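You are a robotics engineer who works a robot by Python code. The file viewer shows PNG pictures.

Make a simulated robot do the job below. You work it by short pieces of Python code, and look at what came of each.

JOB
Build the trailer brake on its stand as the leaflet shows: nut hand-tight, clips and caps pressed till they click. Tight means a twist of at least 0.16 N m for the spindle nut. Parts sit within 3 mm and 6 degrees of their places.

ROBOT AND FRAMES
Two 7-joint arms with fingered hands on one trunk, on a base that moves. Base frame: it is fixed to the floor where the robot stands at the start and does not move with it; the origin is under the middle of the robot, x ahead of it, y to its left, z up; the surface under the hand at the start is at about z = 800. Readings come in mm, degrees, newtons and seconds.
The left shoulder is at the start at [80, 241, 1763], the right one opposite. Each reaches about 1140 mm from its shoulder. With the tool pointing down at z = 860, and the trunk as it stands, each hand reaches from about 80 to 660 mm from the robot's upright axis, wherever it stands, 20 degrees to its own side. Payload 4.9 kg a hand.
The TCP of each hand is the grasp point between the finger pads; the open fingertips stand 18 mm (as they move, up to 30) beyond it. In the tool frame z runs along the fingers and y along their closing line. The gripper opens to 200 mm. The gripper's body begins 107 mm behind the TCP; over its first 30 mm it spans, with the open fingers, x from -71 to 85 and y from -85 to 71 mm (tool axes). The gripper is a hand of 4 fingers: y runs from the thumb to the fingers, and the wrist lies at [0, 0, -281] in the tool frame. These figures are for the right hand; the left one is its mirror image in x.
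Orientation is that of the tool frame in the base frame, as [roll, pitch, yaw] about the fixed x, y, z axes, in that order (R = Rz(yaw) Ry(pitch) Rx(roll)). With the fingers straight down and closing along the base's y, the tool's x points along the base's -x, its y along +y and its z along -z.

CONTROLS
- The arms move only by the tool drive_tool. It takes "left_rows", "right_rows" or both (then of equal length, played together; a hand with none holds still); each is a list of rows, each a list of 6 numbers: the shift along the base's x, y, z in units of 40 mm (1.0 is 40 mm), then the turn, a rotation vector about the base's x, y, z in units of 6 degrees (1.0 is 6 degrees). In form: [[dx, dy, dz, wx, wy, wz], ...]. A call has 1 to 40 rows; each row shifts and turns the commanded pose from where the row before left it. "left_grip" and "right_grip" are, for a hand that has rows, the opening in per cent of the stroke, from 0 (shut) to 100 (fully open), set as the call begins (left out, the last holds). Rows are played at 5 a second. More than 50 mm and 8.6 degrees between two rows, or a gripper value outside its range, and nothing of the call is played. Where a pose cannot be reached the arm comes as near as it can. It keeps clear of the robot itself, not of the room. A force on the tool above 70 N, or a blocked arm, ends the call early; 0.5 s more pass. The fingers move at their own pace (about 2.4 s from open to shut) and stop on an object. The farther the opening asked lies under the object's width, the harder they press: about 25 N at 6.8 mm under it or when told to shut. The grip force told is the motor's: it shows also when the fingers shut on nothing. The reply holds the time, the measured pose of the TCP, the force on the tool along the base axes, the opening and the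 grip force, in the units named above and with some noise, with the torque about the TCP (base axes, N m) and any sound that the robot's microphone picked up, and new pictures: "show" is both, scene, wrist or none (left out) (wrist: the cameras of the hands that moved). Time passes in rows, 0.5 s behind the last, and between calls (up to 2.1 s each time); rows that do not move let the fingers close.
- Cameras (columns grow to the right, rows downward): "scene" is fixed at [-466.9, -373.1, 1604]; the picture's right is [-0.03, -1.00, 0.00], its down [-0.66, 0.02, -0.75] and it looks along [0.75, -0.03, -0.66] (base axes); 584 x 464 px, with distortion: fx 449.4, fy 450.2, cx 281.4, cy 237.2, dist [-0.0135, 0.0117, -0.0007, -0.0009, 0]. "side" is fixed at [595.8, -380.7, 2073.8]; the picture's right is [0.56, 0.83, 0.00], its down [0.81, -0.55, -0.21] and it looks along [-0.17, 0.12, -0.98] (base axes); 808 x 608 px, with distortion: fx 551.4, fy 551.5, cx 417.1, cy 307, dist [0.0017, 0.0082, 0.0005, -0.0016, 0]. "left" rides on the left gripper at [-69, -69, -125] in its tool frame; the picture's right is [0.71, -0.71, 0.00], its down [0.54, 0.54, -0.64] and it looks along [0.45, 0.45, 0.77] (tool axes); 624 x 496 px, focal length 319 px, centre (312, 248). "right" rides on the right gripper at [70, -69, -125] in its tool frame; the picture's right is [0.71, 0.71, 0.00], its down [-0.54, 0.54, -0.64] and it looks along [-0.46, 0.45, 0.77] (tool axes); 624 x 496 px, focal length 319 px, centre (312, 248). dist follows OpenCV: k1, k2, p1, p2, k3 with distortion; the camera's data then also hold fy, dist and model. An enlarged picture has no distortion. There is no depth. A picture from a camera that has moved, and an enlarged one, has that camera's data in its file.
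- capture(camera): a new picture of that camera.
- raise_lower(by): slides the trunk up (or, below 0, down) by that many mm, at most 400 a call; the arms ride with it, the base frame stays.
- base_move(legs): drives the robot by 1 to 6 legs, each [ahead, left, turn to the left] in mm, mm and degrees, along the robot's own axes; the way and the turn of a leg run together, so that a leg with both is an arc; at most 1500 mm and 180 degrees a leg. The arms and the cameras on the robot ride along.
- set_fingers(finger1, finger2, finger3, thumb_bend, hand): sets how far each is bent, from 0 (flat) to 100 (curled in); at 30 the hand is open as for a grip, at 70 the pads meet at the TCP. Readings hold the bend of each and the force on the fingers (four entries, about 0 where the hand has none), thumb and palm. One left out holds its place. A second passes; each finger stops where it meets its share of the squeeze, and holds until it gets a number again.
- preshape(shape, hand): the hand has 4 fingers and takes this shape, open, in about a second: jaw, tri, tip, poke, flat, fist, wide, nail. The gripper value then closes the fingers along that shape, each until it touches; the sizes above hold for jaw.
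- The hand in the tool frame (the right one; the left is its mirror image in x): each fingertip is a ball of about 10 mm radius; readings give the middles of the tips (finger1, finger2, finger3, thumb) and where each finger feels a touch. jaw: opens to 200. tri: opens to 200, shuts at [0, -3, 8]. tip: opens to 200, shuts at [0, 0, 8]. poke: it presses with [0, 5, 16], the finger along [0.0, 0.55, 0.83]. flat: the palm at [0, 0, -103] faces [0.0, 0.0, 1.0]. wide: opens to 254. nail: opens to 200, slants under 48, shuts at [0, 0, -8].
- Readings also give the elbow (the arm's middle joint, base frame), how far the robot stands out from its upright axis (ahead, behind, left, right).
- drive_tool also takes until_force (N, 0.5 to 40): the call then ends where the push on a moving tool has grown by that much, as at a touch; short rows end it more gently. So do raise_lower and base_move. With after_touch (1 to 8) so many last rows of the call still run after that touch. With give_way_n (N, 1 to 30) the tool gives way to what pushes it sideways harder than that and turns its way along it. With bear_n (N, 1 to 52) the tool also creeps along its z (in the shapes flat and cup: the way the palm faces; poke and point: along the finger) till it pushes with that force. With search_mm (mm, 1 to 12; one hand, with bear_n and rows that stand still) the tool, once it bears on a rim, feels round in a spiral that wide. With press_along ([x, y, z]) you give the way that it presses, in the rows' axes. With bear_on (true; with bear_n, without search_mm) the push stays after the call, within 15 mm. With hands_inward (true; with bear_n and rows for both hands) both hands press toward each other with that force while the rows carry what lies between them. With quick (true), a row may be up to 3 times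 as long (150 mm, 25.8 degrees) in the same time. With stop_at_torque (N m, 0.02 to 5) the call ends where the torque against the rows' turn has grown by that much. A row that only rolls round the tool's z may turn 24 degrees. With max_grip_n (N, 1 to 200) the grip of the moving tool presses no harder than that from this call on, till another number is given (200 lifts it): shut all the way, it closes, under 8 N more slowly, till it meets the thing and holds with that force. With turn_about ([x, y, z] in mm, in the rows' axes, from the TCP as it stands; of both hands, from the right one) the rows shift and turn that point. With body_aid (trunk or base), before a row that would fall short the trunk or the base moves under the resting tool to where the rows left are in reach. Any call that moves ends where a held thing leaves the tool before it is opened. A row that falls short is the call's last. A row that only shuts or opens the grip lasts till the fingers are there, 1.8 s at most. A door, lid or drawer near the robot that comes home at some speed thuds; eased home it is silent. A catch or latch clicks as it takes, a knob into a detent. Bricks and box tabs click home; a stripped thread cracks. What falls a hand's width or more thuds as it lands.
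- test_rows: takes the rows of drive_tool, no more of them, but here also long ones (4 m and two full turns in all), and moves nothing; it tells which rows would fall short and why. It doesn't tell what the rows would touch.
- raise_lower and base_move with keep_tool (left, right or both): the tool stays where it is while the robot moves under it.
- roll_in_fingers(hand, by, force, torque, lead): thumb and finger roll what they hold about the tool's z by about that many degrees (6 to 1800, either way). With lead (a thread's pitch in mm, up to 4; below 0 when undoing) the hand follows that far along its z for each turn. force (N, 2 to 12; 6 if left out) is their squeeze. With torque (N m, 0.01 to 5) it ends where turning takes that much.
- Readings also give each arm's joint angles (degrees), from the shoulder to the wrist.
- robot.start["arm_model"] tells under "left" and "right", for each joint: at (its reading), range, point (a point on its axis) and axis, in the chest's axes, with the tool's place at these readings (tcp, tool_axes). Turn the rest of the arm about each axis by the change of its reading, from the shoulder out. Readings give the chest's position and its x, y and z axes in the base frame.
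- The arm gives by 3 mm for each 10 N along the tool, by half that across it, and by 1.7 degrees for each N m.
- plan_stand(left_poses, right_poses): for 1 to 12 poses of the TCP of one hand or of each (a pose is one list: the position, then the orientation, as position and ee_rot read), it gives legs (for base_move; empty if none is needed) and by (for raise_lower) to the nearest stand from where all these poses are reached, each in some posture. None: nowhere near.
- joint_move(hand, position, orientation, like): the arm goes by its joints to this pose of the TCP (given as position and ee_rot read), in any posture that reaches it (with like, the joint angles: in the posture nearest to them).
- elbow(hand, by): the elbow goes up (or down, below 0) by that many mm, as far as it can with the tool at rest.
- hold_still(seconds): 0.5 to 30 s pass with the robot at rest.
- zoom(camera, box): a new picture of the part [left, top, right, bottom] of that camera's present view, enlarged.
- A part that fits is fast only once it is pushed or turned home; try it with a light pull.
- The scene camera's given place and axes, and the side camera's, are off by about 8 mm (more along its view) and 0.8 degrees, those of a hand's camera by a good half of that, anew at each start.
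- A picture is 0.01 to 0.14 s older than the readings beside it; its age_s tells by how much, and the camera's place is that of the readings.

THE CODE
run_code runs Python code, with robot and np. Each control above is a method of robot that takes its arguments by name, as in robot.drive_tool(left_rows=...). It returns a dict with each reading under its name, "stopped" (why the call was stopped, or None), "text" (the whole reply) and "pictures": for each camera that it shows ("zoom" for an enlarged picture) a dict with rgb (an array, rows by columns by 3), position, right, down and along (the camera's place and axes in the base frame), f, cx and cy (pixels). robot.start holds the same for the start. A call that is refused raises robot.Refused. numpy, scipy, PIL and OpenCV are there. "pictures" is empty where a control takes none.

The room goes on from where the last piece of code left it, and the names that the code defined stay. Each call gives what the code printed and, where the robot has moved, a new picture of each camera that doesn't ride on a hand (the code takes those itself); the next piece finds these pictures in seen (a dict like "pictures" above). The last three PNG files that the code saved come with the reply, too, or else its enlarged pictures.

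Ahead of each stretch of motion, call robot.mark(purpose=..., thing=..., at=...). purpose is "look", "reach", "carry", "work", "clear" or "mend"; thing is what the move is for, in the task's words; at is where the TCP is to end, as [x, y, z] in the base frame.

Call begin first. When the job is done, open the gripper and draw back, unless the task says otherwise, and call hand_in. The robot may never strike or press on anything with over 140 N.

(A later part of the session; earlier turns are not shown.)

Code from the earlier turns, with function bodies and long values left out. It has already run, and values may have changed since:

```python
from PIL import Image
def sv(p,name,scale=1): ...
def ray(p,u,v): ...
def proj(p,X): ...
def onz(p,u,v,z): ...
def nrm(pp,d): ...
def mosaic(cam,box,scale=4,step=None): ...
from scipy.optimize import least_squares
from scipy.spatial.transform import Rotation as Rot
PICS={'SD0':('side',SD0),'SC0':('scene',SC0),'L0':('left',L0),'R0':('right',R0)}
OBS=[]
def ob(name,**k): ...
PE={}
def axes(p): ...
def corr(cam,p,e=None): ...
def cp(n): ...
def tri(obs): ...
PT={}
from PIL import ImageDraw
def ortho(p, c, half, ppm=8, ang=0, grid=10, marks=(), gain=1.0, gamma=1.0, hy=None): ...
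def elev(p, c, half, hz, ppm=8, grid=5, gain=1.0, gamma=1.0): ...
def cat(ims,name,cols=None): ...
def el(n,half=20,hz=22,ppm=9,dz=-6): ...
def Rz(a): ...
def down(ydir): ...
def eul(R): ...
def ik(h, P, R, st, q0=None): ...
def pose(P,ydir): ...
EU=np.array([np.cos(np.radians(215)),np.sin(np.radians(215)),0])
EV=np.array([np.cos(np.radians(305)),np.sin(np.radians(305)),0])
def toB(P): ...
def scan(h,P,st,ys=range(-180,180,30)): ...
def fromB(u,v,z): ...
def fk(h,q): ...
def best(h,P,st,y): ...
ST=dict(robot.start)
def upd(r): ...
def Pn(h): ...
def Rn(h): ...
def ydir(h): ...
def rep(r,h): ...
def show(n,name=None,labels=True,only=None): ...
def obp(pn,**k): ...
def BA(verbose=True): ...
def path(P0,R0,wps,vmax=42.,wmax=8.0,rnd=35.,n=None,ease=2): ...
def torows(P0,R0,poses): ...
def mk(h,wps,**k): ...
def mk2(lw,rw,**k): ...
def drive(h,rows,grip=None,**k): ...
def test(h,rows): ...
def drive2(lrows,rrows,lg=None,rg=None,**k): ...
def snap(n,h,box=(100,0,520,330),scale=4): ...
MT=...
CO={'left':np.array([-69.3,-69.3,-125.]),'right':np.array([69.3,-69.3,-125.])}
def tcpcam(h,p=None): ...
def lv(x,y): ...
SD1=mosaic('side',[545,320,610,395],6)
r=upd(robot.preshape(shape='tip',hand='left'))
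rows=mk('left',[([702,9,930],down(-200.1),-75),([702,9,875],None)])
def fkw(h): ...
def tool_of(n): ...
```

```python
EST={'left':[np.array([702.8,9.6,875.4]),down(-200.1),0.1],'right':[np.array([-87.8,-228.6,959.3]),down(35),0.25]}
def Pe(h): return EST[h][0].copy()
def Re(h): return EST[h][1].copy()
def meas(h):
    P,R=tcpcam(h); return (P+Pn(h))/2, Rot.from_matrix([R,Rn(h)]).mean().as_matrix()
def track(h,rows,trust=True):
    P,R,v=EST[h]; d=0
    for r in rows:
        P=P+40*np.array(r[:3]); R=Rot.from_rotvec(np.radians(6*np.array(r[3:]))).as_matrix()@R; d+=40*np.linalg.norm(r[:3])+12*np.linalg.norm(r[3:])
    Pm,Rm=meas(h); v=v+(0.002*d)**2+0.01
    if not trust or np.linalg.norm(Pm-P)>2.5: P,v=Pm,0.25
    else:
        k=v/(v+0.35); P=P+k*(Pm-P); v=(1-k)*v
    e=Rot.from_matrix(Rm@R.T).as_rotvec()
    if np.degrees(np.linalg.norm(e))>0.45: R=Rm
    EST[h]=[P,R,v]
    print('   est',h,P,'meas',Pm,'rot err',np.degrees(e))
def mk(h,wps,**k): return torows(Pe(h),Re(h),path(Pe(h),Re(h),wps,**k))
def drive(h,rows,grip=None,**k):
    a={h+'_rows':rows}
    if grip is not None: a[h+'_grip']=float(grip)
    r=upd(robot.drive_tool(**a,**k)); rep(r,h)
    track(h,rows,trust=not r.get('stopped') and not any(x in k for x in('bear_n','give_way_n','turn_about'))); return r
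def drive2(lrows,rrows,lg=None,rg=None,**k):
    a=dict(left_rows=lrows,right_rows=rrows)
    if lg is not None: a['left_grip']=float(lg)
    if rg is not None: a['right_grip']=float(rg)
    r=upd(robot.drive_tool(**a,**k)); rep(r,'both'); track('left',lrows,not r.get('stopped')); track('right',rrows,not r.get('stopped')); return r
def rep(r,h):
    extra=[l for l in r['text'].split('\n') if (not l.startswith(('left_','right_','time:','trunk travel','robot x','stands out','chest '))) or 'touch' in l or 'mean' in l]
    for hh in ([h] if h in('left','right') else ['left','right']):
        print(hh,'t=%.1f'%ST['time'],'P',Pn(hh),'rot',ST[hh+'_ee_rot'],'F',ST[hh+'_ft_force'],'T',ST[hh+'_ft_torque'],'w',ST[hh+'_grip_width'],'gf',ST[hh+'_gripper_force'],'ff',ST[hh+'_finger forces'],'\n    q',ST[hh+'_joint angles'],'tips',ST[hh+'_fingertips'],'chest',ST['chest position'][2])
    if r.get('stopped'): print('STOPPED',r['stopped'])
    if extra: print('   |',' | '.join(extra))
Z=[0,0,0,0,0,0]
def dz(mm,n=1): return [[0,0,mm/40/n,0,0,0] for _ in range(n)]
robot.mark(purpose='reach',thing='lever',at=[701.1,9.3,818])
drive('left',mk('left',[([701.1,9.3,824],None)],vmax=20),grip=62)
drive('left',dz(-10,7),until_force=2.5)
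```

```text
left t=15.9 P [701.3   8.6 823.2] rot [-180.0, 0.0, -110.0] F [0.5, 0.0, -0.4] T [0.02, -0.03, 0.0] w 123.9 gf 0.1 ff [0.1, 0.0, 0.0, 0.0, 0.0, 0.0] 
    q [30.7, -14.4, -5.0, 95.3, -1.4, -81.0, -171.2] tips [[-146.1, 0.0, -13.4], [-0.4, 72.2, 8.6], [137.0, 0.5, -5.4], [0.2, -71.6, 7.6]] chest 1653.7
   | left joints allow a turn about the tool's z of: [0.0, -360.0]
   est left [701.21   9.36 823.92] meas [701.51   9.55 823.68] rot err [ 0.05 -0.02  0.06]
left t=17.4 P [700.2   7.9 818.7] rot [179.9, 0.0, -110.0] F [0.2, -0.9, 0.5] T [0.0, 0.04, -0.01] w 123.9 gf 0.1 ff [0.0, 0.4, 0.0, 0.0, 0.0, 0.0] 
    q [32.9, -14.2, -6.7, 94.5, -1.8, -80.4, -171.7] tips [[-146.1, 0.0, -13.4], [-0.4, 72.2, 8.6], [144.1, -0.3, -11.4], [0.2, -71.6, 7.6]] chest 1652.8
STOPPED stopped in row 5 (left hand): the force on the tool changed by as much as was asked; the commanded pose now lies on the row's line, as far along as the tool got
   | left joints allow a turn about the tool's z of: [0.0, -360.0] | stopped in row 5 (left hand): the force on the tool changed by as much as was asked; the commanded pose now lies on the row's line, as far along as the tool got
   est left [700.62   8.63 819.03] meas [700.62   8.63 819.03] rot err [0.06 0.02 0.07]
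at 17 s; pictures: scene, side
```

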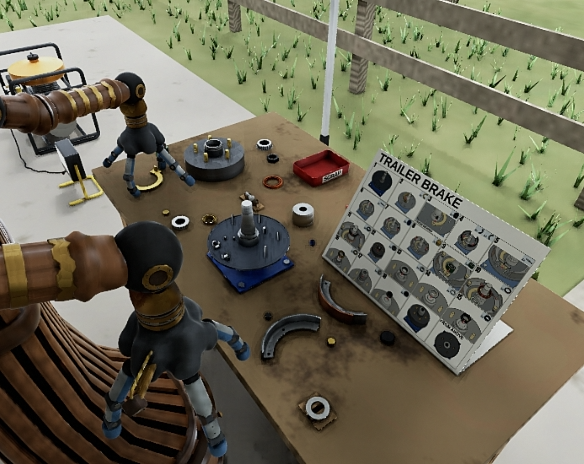

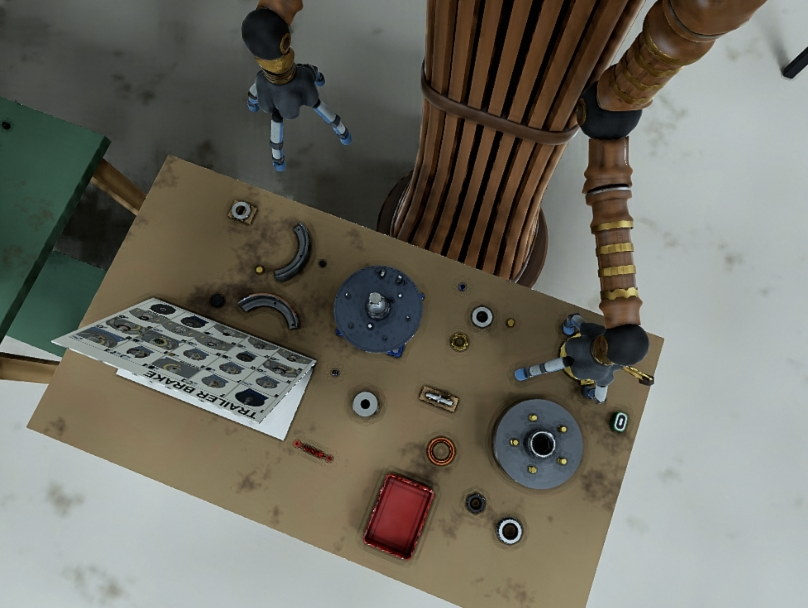

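```python
snap('L4','left',box=(120,100,500,380),scale=4)
robot.mark(purpose='reach',thing='lever',at=[701,9,819])
drive('left',[Z],grip=0)
snap('L5','left',box=(120,100,500,380),scale=4)
robot.mark(purpose='carry',thing='lever',at=[701,9,850])
drive('left',dz(4,1)+dz(28,3))
snap('L6','left',box=(120,100,500,380),scale=4)
cat([Image.fromarray(PICS[n][1]['rgb']).resize((950,700)) for n in('L4','L5','L6')],'a.png',2)
```

```text
L4 cam in tool [ -70.68  -69.41 -125.92]
left t=18.9 P [700.5   8.1 822.6] rot [-180.0, 0.0, -110.0] F [-0.8, -1.6, 9.3] T [-0.04, 0.05, 0.01] w 97.2 gf 24.3 ff [0.1, 26.5, 0.0, 0.0, 22.2, 0.0] 
    q [32.9, -14.3, -6.7, 95.0, -1.7, -80.9, -171.7] tips [[-131.0, -0.3, -1.4], [0.6, 55.5, 6.9], [133.0, 0.1, -2.9], [1.0, -54.5, 6.3]] chest 1652.9
   | left_mean force: [-0.3, -0.15, 2.6] | left_touch: [-, [-3.5, 54.9, 15.6], -, [-5.3, -56.9, 15.8]] | right_mean force: [-0.1, -0.16, -0.24] | left joints allow a turn about the tool's z of: [0.0, -360.0]
   est left [700.92   8.02 822.4 ] meas [700.92   8.02 822.4 ] rot err [ 0.03 -0.02  0.09]
L5 cam in tool [ -69.27  -70.14 -124.7 ]
left t=20.4 P [700.1   8.  851.3] rot [-180.0, 0.1, -110.0] F [0.0, -0.7, -1.5] T [0.01, -0.02, 0.0] w 93.9 gf 25.0 ff [0.0, 17.7, 0.1, 0.0, 19.0, 0.0] 
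    q [32.3, -15.2, -6.2, 99.8, -1.8, -84.7, -171.6] tips [[-115.5, 0.3, 5.7], [0.1, 54.2, 5.9], [116.5, -0.3, 5.5], [-0.1, -54.2, 7.2]] chest 1653.5
   | left_touch: [-, [-7.2, 54.7, 18.0], -, [-4.2, -56.1, 14.4]] | left joints allow a turn about the tool's z of: [0.0, -360.0]
   est left [700.42   8.   850.3 ] meas [700.42   8.   850.3 ] rot err [0.1  0.01 0.08]
L6 cam in tool [ -69.48  -70.14 -122.88]
at 20 s; pictures: scene, side, a.png
```

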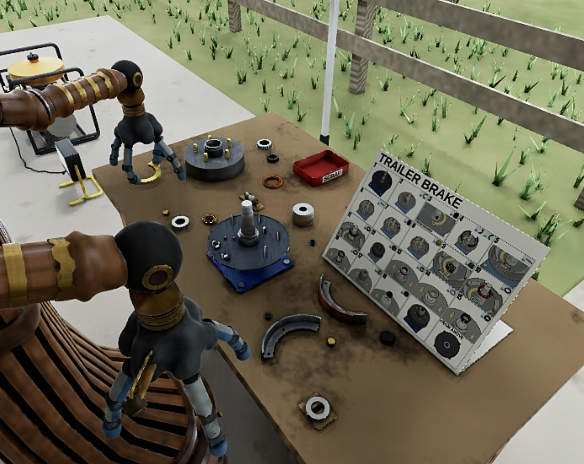

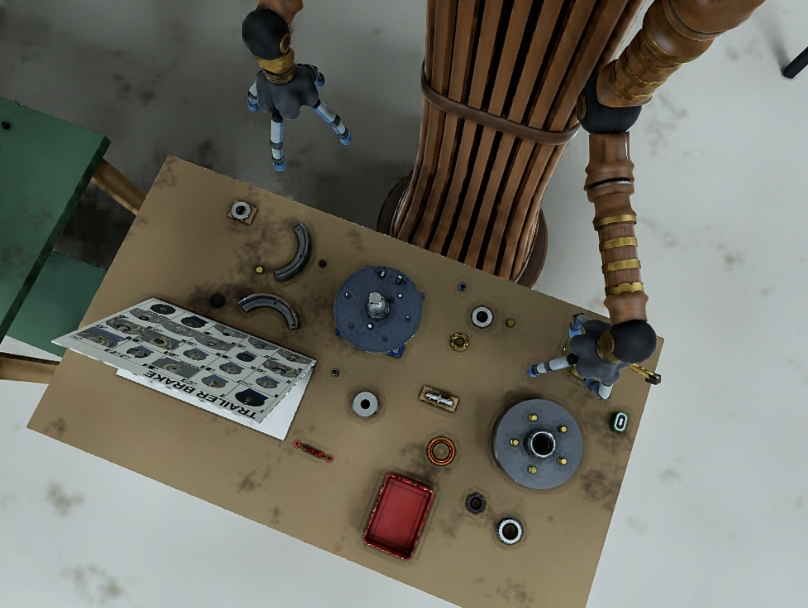

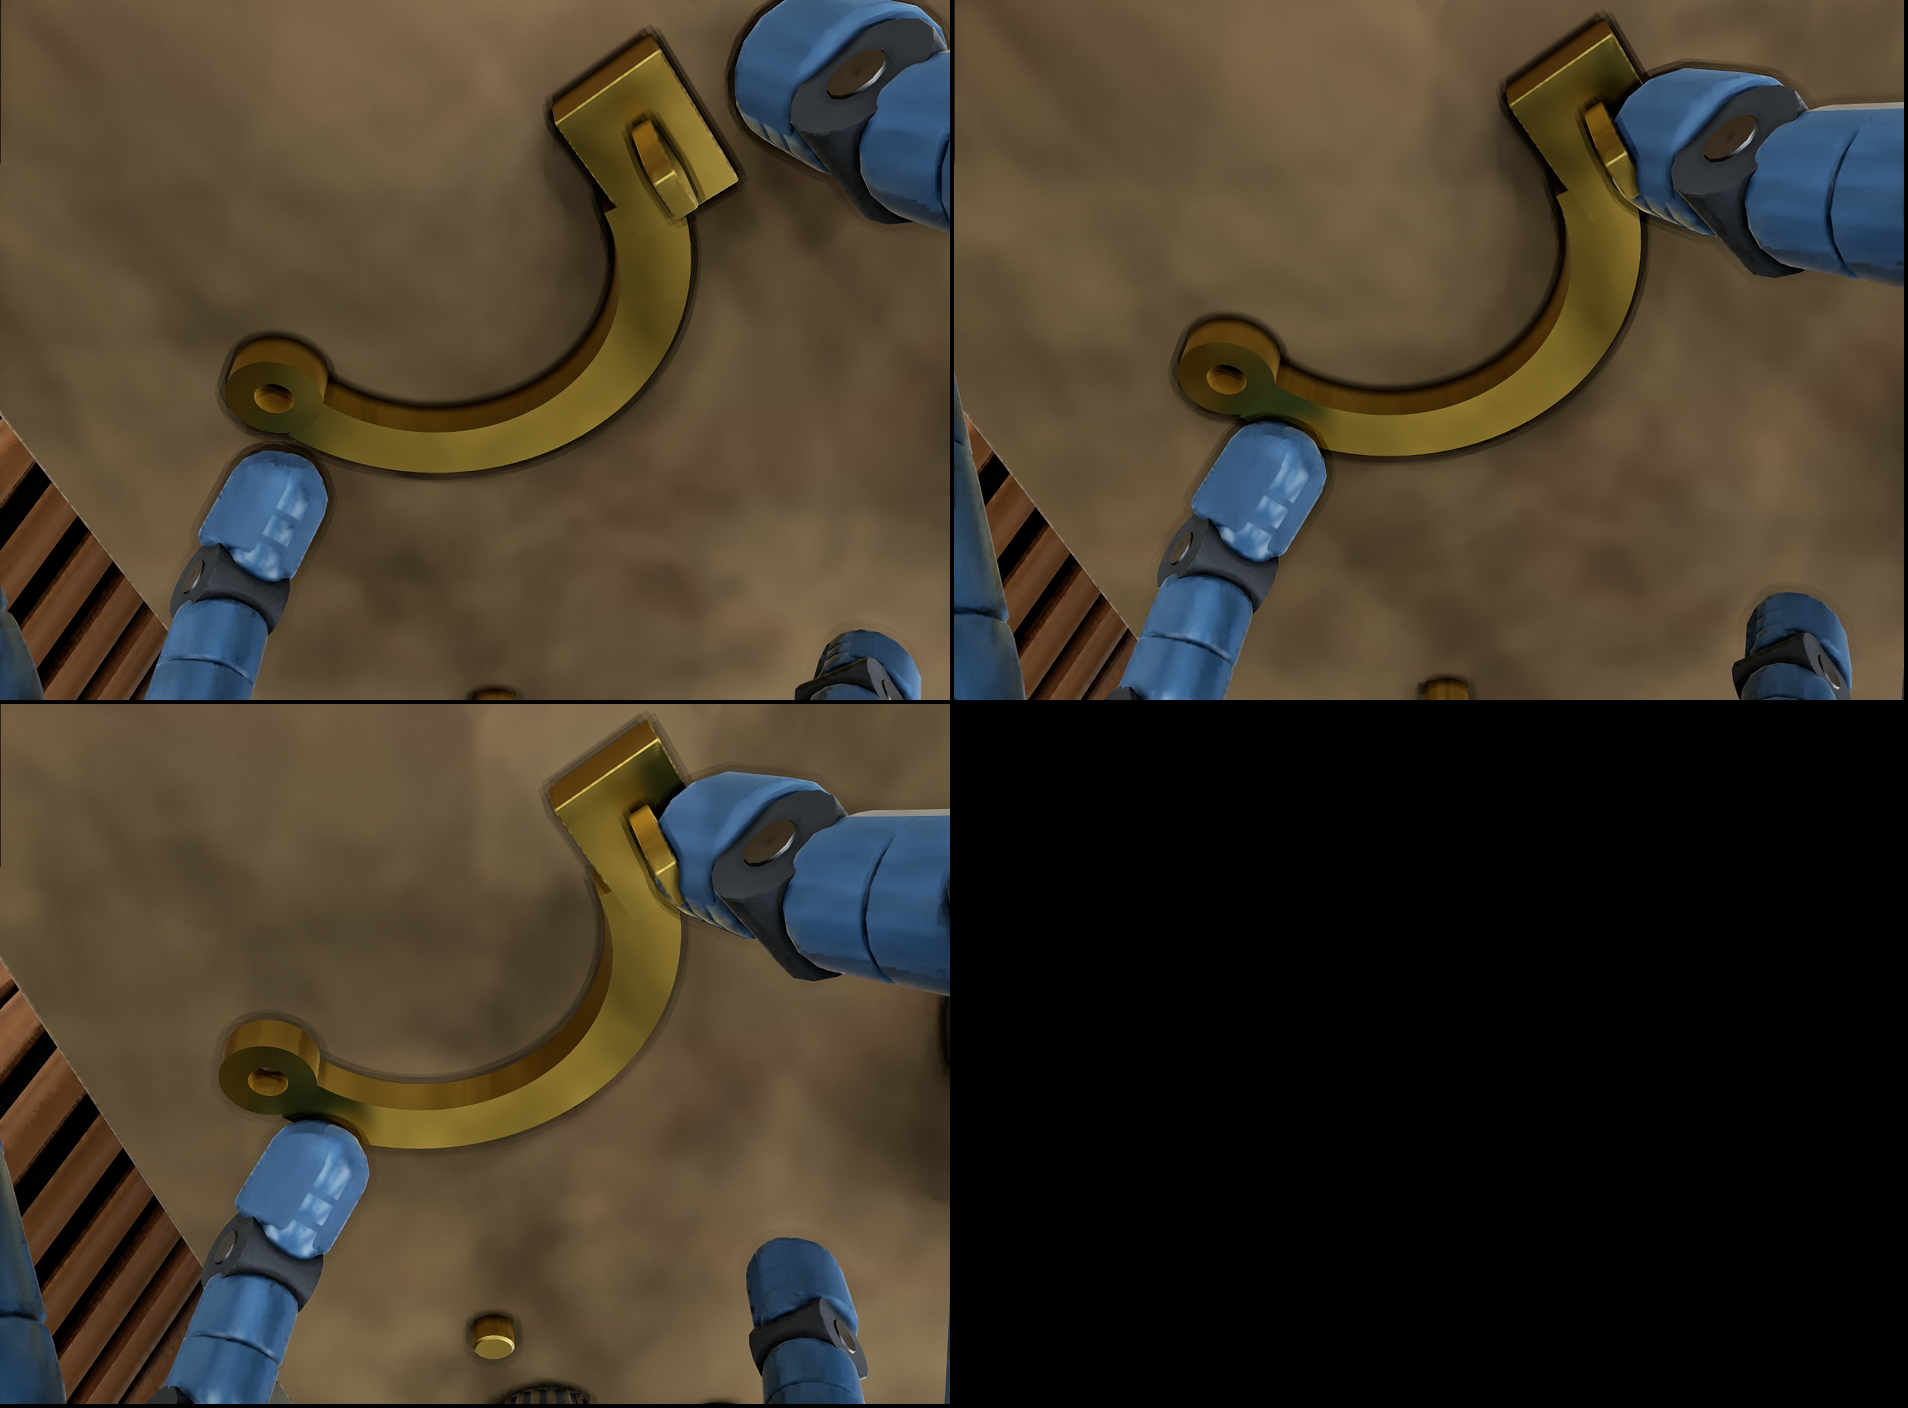

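```python
S2=mosaic('scene',[100,125,197,202],12)
p=robot.zoom(camera='left',box=[190,220,294,303])['pictures']['zoom']
p2=robot.zoom(camera='left',box=[350,110,454,193])['pictures']['zoom']
sv(S2,'a.png'); cat([p['rgb'],p2['rgb']],'b.png')
print(ST['text'])
```

```text
time: 20.4
left_position: [700.1, 8.0, 851.3]
left_ee_rot: [-180.0, 0.1, -110.0]
left_ft_force: [0.0, -0.7, -1.5]
left_ft_torque: [0.01, -0.02, 0.0]
left_grip_width: 93.9
left_gripper_force: 25.0
left_shape: tip
left_bend: [26.0, 52.0, 26.0, 51.0]
left_finger forces: [0.0, 17.7, 0.1, 0.0, 19.0, 0.0]
left_fingertips: [[-115.5, 0.3, 5.7], [0.1, 54.2, 5.9], [116.5, -0.3, 5.5], [-0.1, -54.2, 7.2]]
left_touch: [-, [-7.2, 54.7, 18.0], -, [-4.2, -56.1, 14.4]]
left_joint angles: [32.3, -15.2, -6.2, 99.8, -1.8, -84.7, -171.6]
left_elbow: [342.7, 202.7, 1212.0]
right_position: [-87.1, -229.2, 959.0]
right_ee_rot: [180.0, 0.1, 125.0]
right_ft_force: [-0.2, 0.1, -0.1]
right_ft_torque: [-0.01, 0.01, -0.01]
right_grip_width: 199.6
right_gripper_force: 0.1
right_shape: jaw
right_bend: [30.0, 30.0, 30.0, 30.0]
right_finger forces: [0.0, 0.0, 0.1, 0.1, 0.1, 0.0]
right_fingertips: [[109.2, -0.7, 8.1], [1.2, 109.1, 7.1], [-109.1, 0.7, 8.1], [-0.1, -109.0, 7.9]]
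right_joint angles: [-15.6, -58.9, 25.8, 128.8, 22.8, -74.0, -94.6]
right_elbow: [-271.0, 113.8, 1387.9]
left joints allow a turn about the tool's z of: [0.0, -360.0]
trunk travel left (down, up): [-670.0, 170.0]
robot x, y, heading: [178.0, 104.0, -54.4]
stands out: [474.0, 339.0, 500.0, 527.0]
chest position: [173.7, 101.8, 1653.5]
chest axes: [[0.58, -0.8146, -0.0002], [0.8146, 0.58, 0.0002], [-0.0001, -0.0002, 1.0]]
at 20 s; pictures: a.png, b.png
```

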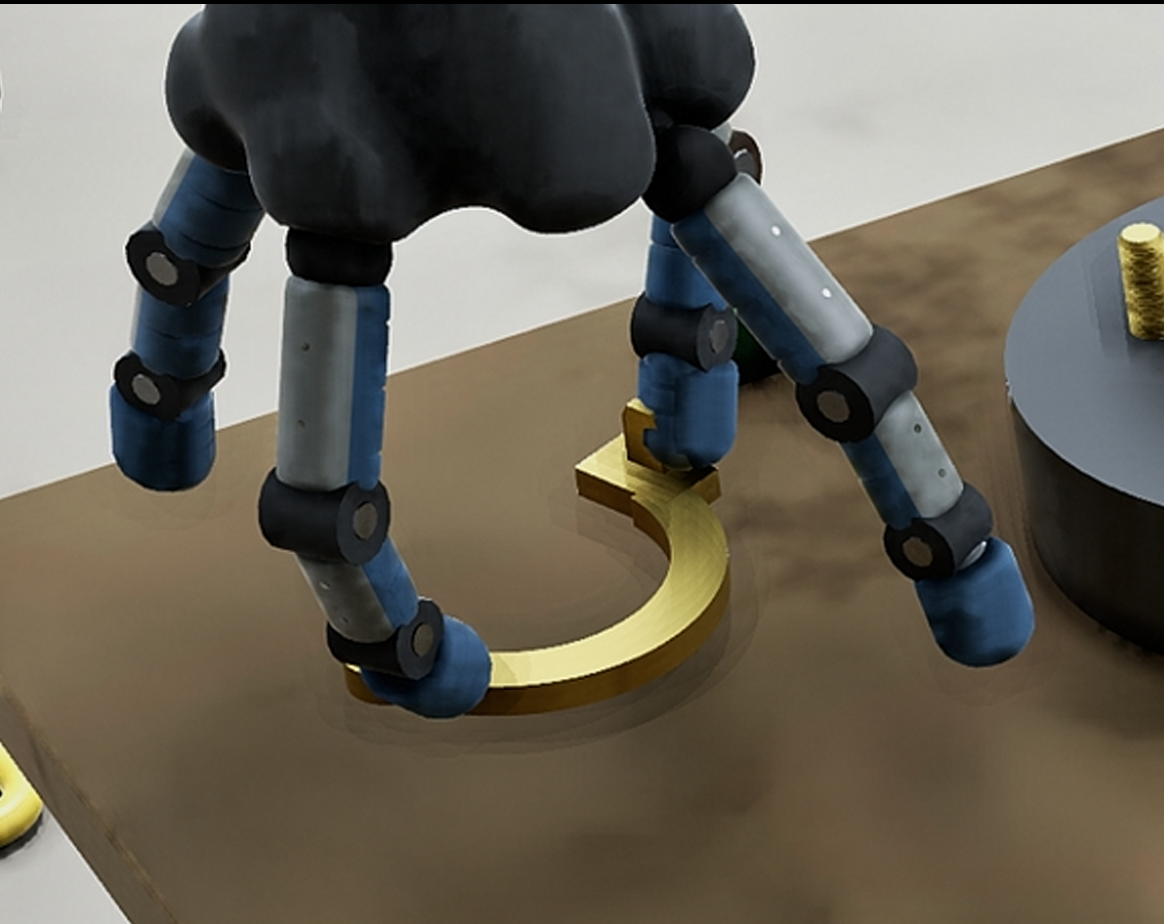

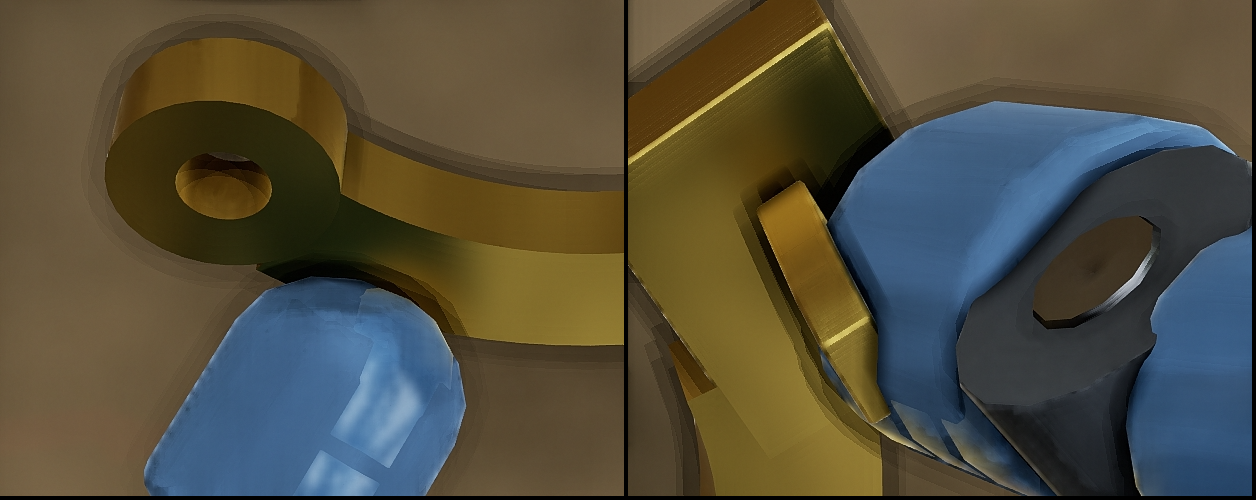

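```python
from scipy.ndimage import map_coordinates, gaussian_filter
def circ(r,z=0,c=(0,0),a0=0,a1=360,n=None):
    n=n or max(8,int(abs(a1-a0)/6)); a=np.radians(np.linspace(a0,a1,n))
    return np.stack([c[0]+r*np.cos(a),c[1]+r*np.sin(a),z+0*a],1),np.stack([-np.sin(a),np.cos(a),0*a],1)
def seg(A,B,n=10):
    A=np.array(A,float);B=np.array(B,float); t=np.linspace(.1,.9,n)[:,None]; return A+t*(B-A),np.tile((B-A)/np.linalg.norm(B-A),(n,1))
def join(*cs): return np.vstack([c[0] for c in cs]),np.vstack([c[1] for c in cs])
def edges(p,X,T,w):
    if 'g' not in p: p['g']=gaussian_filter(np.sqrt(p['rgb'].astype(np.float32)+4),(0.9,0.9,0))
    uv=proj(p,X); t=proj(p,X+0.05*T)-uv; t/=np.linalg.norm(t,axis=1)[:,None]; nn=np.stack([t[:,1],-t[:,0]],1)
    s=np.arange(-w,w+.01,0.25); pr=0
    for k in(-1,0,1):
        q=uv[:,None]+s[None,:,None]*nn[:,None]+k*t[:,None]
        pr=pr+np.stack([map_coordinates(p['g'][...,c],[q[...,1],q[...,0]],order=1,mode='nearest') for c in range(3)],-1)
    g=np.linalg.norm(np.gradient(pr,axis=1),axis=-1); gw=g*np.exp(-0.5*(s/w)**2); j=gw.argmax(1)
    ok=(j>0)&(j<len(s)-1)&(uv[:,0]>2)&(uv[:,1]>2)&(uv[:,0]<p['rgb'].shape[1]-3)&(uv[:,1]<p['rgb'].shape[0]-3)
    st=g[np.arange(len(j)),j]
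    return uv+s[j][:,None]*nn,nn,ok*np.clip(st/(np.percentile(st,60)+1e-6),0,1)
def efit(views,model,x0,sig,ws=(10,6,3,3),quiet=False):
    """views: list of cameras; model(x,i)->(X,T) in world for view i"""
    x=np.array(x0,float); x0=x.copy(); sig=np.array(sig,float)
    for w in ws:
        E=[edges(p,*model(x,i),w) for i,p in enumerate(views)]
        def r(x): return np.concatenate([((proj(p,model(x,i)[0])-E[i][0])*E[i][1]).sum(1)*E[i][2] for i,p in enumerate(views)]+[(x-x0)/sig])
        s=least_squares(r,x,loss='cauchy',f_scale=max(0.7,w/4)); x=s.x
    if not quiet: print('fit',x,'med res %.2f'%np.median(abs(s.fun[:-len(x)])))
    return x
def over(p,X,pad=25,size=700,gamma=.75):
    uv=proj(p,X); lo=np.floor(uv.min(0)-pad).astype(int); hi=np.ceil(uv.max(0)+pad).astype(int); k=size/max(hi-lo)
    I=Image.fromarray((255*(p['rgb']/255)**gamma).astype(np.uint8)).crop((*lo,*hi)).resize((int((hi[0]-lo[0])*k),int((hi[1]-lo[1])*k)),Image.BICUBIC); d=ImageDraw.Draw(I)
    for u,v in (uv-lo+.5)*k: d.ellipse([u-1,v-1,u+1,v+1],fill=(255,0,255))
    return I
def place(m,P,R): return m[0]@R.T+P,m[1]@R.T
def toolcam(n):
    """camera of picture n expressed in the tool frame"""
    h,p=PICS[n]; q=dict(p); q.update(position=CO[h].copy(),right=MT[h][:,0],down=MT[h][:,1],along=MT[h][:,2]); return corr(h,q)
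LEV=join(circ(11,0,(0,46),-100,120),circ(4.5,0,(0,46)),circ(39,0,(0,0),110,245),circ(53,0,(0,0),135,235),seg((15,-42.5,0),(15,-62.5,0)),seg((15,-42.5,0),(-3,-42.5,0)),seg((15,-62.5,0),(7,-62.5,0),5),circ(11,-8,(0,46),-80,20),circ(39,-8,(0,0),125,190),seg((15,-42.5,-8),(15,-62.5,-8)))
def rv(x): return Rot.from_rotvec(np.radians(x)).as_matrix()
res={}
Rt=down(-200.1); R0l=Rt.T@Rz(62.3); P0l=Rt.T@(np.array([701.7,22.8,808.5])-[701,8.6,819])
ims=[]
for n,dzz in (('L4',0),('L6',4)):
    q=toolcam(n); m=lambda x,i: place(LEV,x[:3],rv(x[3:])@R0l)
    x=efit([q],m,[*(P0l+[0,0,dzz]),0,0,0],[5,5,5,5,5,5],ws=(16,12,8,5,3,3)); res[n]=x; ims.append(over(q,m(x,0)[0],size=900))
    print(n,'hole in tool',x[:3]+rv(x[3:])@R0l@[0,46,0])
cat(ims,'a.png')
```

```text
fit [-12.73   5.35  10.49   1.58   0.36  -0.66] med res 0.28
L4 hole in tool [-18.28  51.    11.79]
fit [-14.83   3.93  14.99   0.61  -4.75   1.07] med res 0.21
L6 hole in tool [-21.75  49.41  14.93]
at 20 s; pictures: a.png
```

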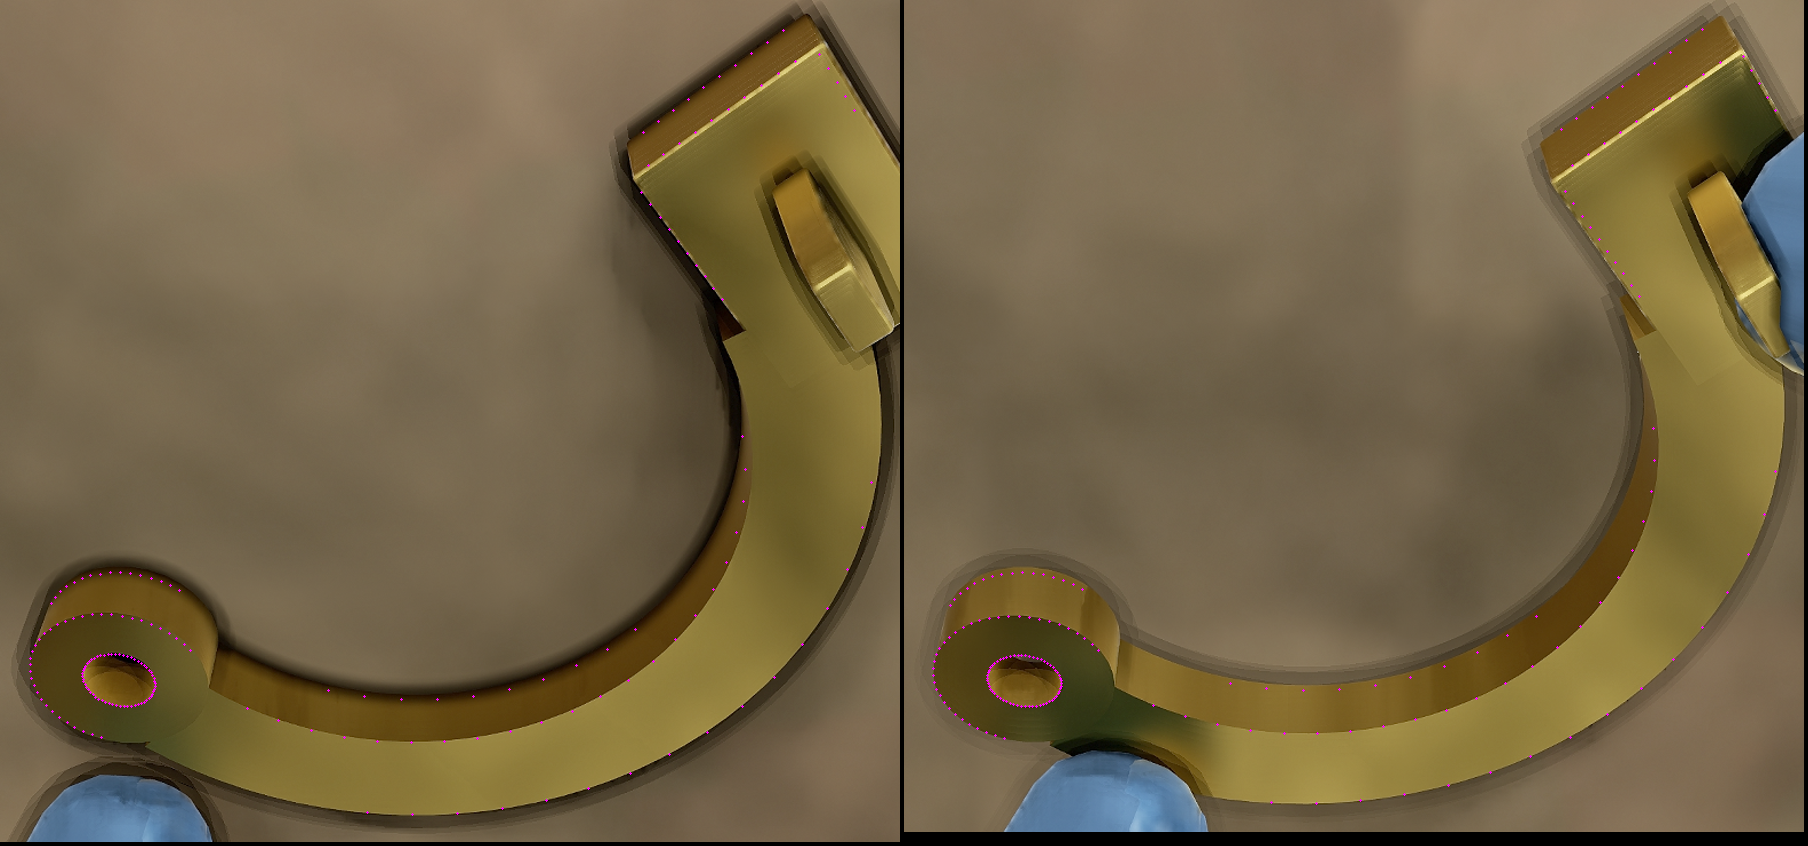

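```python
def levm(d):
    t,rb,rh,ri,ro,hv,v1,v2,pw=d
    return join(circ(rb,0,(0,hv),-100,120),circ(rh,0,(0,hv)),circ(ri,0,(0,0),110,245,40),circ(ro,0,(0,0),135,235,40),seg((pw,v1,0),(pw,v2,0)),seg((pw,v1,0),(-3,v1,0)),seg((pw,v2,0),(7,v2,0),5),circ(rb,-t,(0,hv),-80,20),circ(ri,-t,(0,0),125,190,20),seg((pw,v1,-t),(pw,v2,-t)))
q=toolcam('L4'); d0=[9,11,4.5,39,53,46,-42.5,-62.5,15]
x=efit([q],lambda x,i: place(levm(x[6:]),x[:3],rv(x[3:6])@R0l),[*res['L4'][:2],9.6,0,0,-.6]+d0,[5,5,.1,.03,.03,1]+[1]*9,ws=(6,4,3,3))
LEVD=x[6:]; LEV=levm(LEVD)
def levfit(n,x0):
    q=toolcam(n); m=lambda x,i: place(LEV,x[:3],rv(x[3:])@R0l)
    x=efit([q],m,x0,[5]*6,ws=(12,8,5,3,3)); print(n,'hole top in tool',x[:3]+rv(x[3:])@R0l@[0,LEVD[5],0]); return x,over(q,m(x,0)[0],size=800)
x5,_=levfit('L5',res['L4']+[0,0,3,0,0,0]); xl,I=levfit('L6',res['L6'])
C=np.mean([(PT['holdL']+PT['holdR'])/2,PT['spindle']],0)[:2]
dd=PT['holdR']-PT['holdL']; AU=np.degrees(np.arctan2(dd[1],dd[0])); print(C,AU)
for n in ['pivot','ancL','ancR','holdL','holdR','stub1','stub2']: print(n,toB(PT[n]))
```

```text
fit [-12.95   3.79   9.61   0.     0.     0.13   8.    10.92   4.44  38.72  52.67  45.68 -40.77 -61.75  15.07] med res 0.04
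fit [-14.47   2.72  13.6   -0.08  -0.01   0.89] med res 0.09
L5 hole top in tool [-21.22  47.9   13.54]
fit [-15.18   2.81  13.83  -0.02  -5.08   1.48] med res 0.03
L6 hole top in tool [-22.36  47.92  13.22]
[ 350.8  -312.29] -145.17324415488292
pivot [  0.42  45.92 885.91]
ancL [-40.23  59.76 892.66]
ancR [ 40.42  59.28 892.65]
holdL [-72.     0.13 902.89]
holdR [ 72.15  -0.3  902.5 ]
stub1 [-21.81 -27.74 876.45]
stub2 [-35.33 -44.87 876.52]
at 20 s; pictures: none, as the robot has not moved
```

```python
LEVD=LEVD*46/LEVD[5]; LEV=levm(LEVD)
def setB():
    global C,AU,EU,EV
    C=np.mean([(PT['holdL']+PT['holdR'])/2,PT['spindle']],0)[:2]
    dd=PT['holdR']-PT['holdL']+0.5*(PT['ancR']-PT['ancL']); AU=np.degrees(np.arctan2(dd[1],dd[0]))%360
    EU=Rz(AU)[:,0]; EV=Rz(AU)[:,1]
setB(); print(C,AU)
robot.mark(purpose='carry',thing='lever',at=[680,-10,900])
drive('left',mk('left',[([695,5,895],None)],vmax=20),grip=42)
snap('L7','left',box=(120,100,500,380),scale=4); xl,I=levfit('L7',xl); print(ST['left_bend'])
```

```text
[ 350.8  -312.29] 214.7894399248646
left t=21.6 P [695.3   6.1 894.4] rot [-179.9, 0.2, -110.0] F [-0.2, -0.3, -1.6] T [0.02, 0.04, 0.0] w 93.9 gf 25.1 ff [0.1, 17.5, 0.1, 0.1, 18.6, 0.1] 
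    q [31.4, -16.4, -6.2, 107.0, -1.9, -90.6, -170.9] tips [[-115.5, 0.3, 5.7], [0.1, 54.2, 5.9], [116.5, -0.3, 5.5], [-0.1, -54.2, 7.2]] chest 1653.5
   | left_touch: [-, [-6.0, 55.1, 18.4], -, [-4.6, -56.0, 14.5]] | left joints allow a turn about the tool's z of: [0.0, -360.0]
   est left [695.35   5.57 895.05] meas [695.82   6.31 895.12] rot err [ 0.16 -0.12  0.08]
L7 cam in tool [ -70.02  -70.35 -126.33]
fit [-14.9    3.25  14.57   0.04  -5.75   1.43] med res 0.12
L7 hole top in tool [-22.09  48.68  13.94]
[26.0, 52.0, 26.0, 51.0]
at 22 s; pictures: scene, side, 357_zoom.png, 358_zoom.png, 359_zoom.png
```

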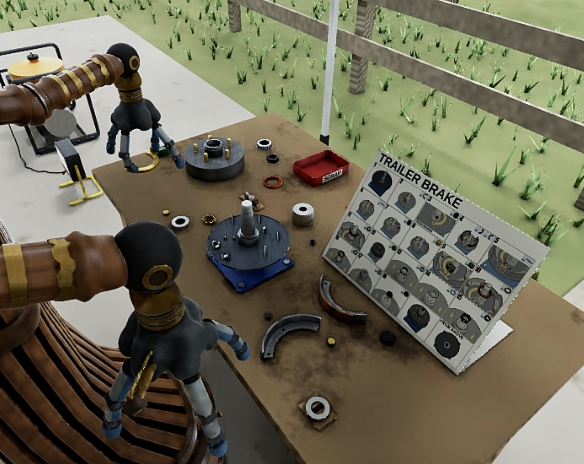

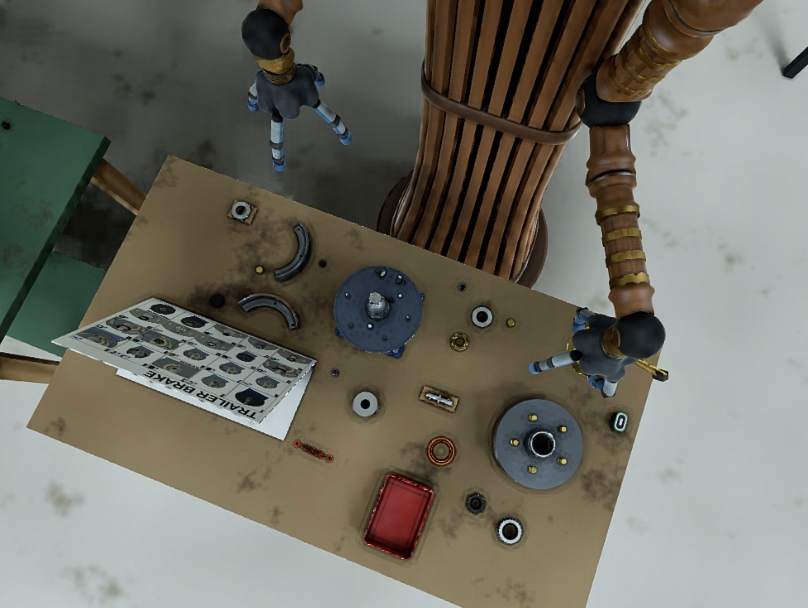

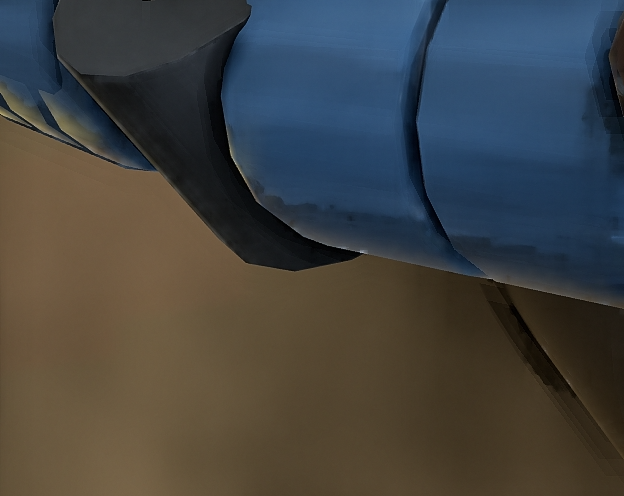

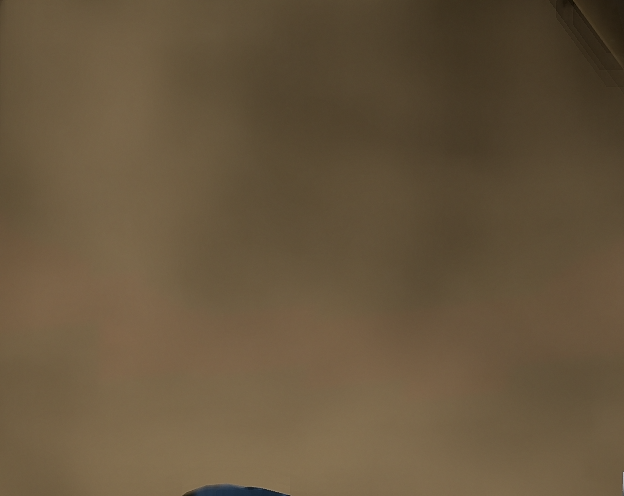

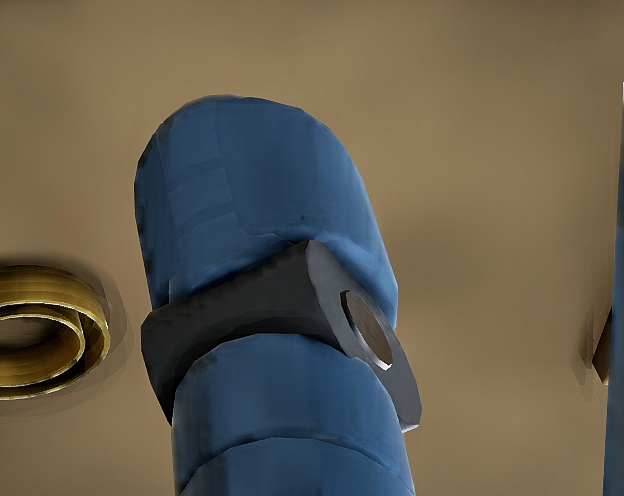

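```python
ZP=870.0
def lever_pose(xl,ztop,resid=2.0):
    Rl=rv(xl[3:])@R0l                       # lever axes in tool
    Rw=Rz(AU)@rv([0,-resid,0])              # lever axes in world (arc side a little low)
    R=Rw@Rl.T; hole=xl[:3]+Rl@[0,46,-4]
    return np.array([*PT['pivot'][:2],ztop-4])-R@hole,R
Pg,Rg=lever_pose(xl+[0,0,0,0,-.5,0],ZP+8+45); print(Pg,eul(Rg))
yaw=152
rows=mk('left',[([640,-40,975],Rz(30)@Re('left')),([520,-165,1025],Rz(90)@Re('left')),([Pg[0],Pg[1],1025],Rg),(Pg,None)],vmax=36,wmax=7)
test('left',rows)
robot.mark(purpose='carry',thing='lever',at=Pg.tolist())
drive('left',rows)
snap('L8','left',box=(120,60,500,380),scale=4); xl,I=levfit('L8',xl); show('L8','a.png')
```

```text
[ 358.4  -300.46  938.65] [-179.81   -4.28   43.8 ]
27 rows: every row is in reach
left fingertips at the last pose, as now bent (base frame): [[275.0, -380.0, 925.0], [397.0, -340.0, 932.0], [442.0, -220.0, 942.0], [321.0, -261.0, 933.0]]
left t=30.3 P [ 358.5 -300.9  940.2] rot [-180.0, -4.3, 43.6] F [0.7, -0.5, -1.9] T [0.01, 0.02, 0.01] w 93.7 gf 24.8 ff [0.0, 17.4, 0.0, 0.0, 17.7, 0.1] 
    q [-20.4, 5.7, -25.7, 91.6, 0.0, -100.1, 54.1] tips [[-115.5, 0.3, 5.7], [0.1, 54.2, 5.9], [116.5, -0.3, 5.5], [-0.1, -54.2, 7.2]] chest 1654.1
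   | left_touch: [-, [-6.3, 54.7, 18.0], -, [-4.5, -55.7, 14.6]] | left joints allow a turn about the tool's z of: [230.0, -120.0]
   est left [ 358.3 -300.1  939.7] meas [ 358.3  -300.06  939.81] rot err [-0.15 -0.14 -0.23]
L8 cam in tool [ -68.37  -70.89 -124.18]
fit [-15.26   3.5   14.38   0.05  -8.12   1.54] med res 0.16
L8 hole top in tool [-22.51  48.91  13.48]
at 30 s; pictures: scene, side, a.png
```

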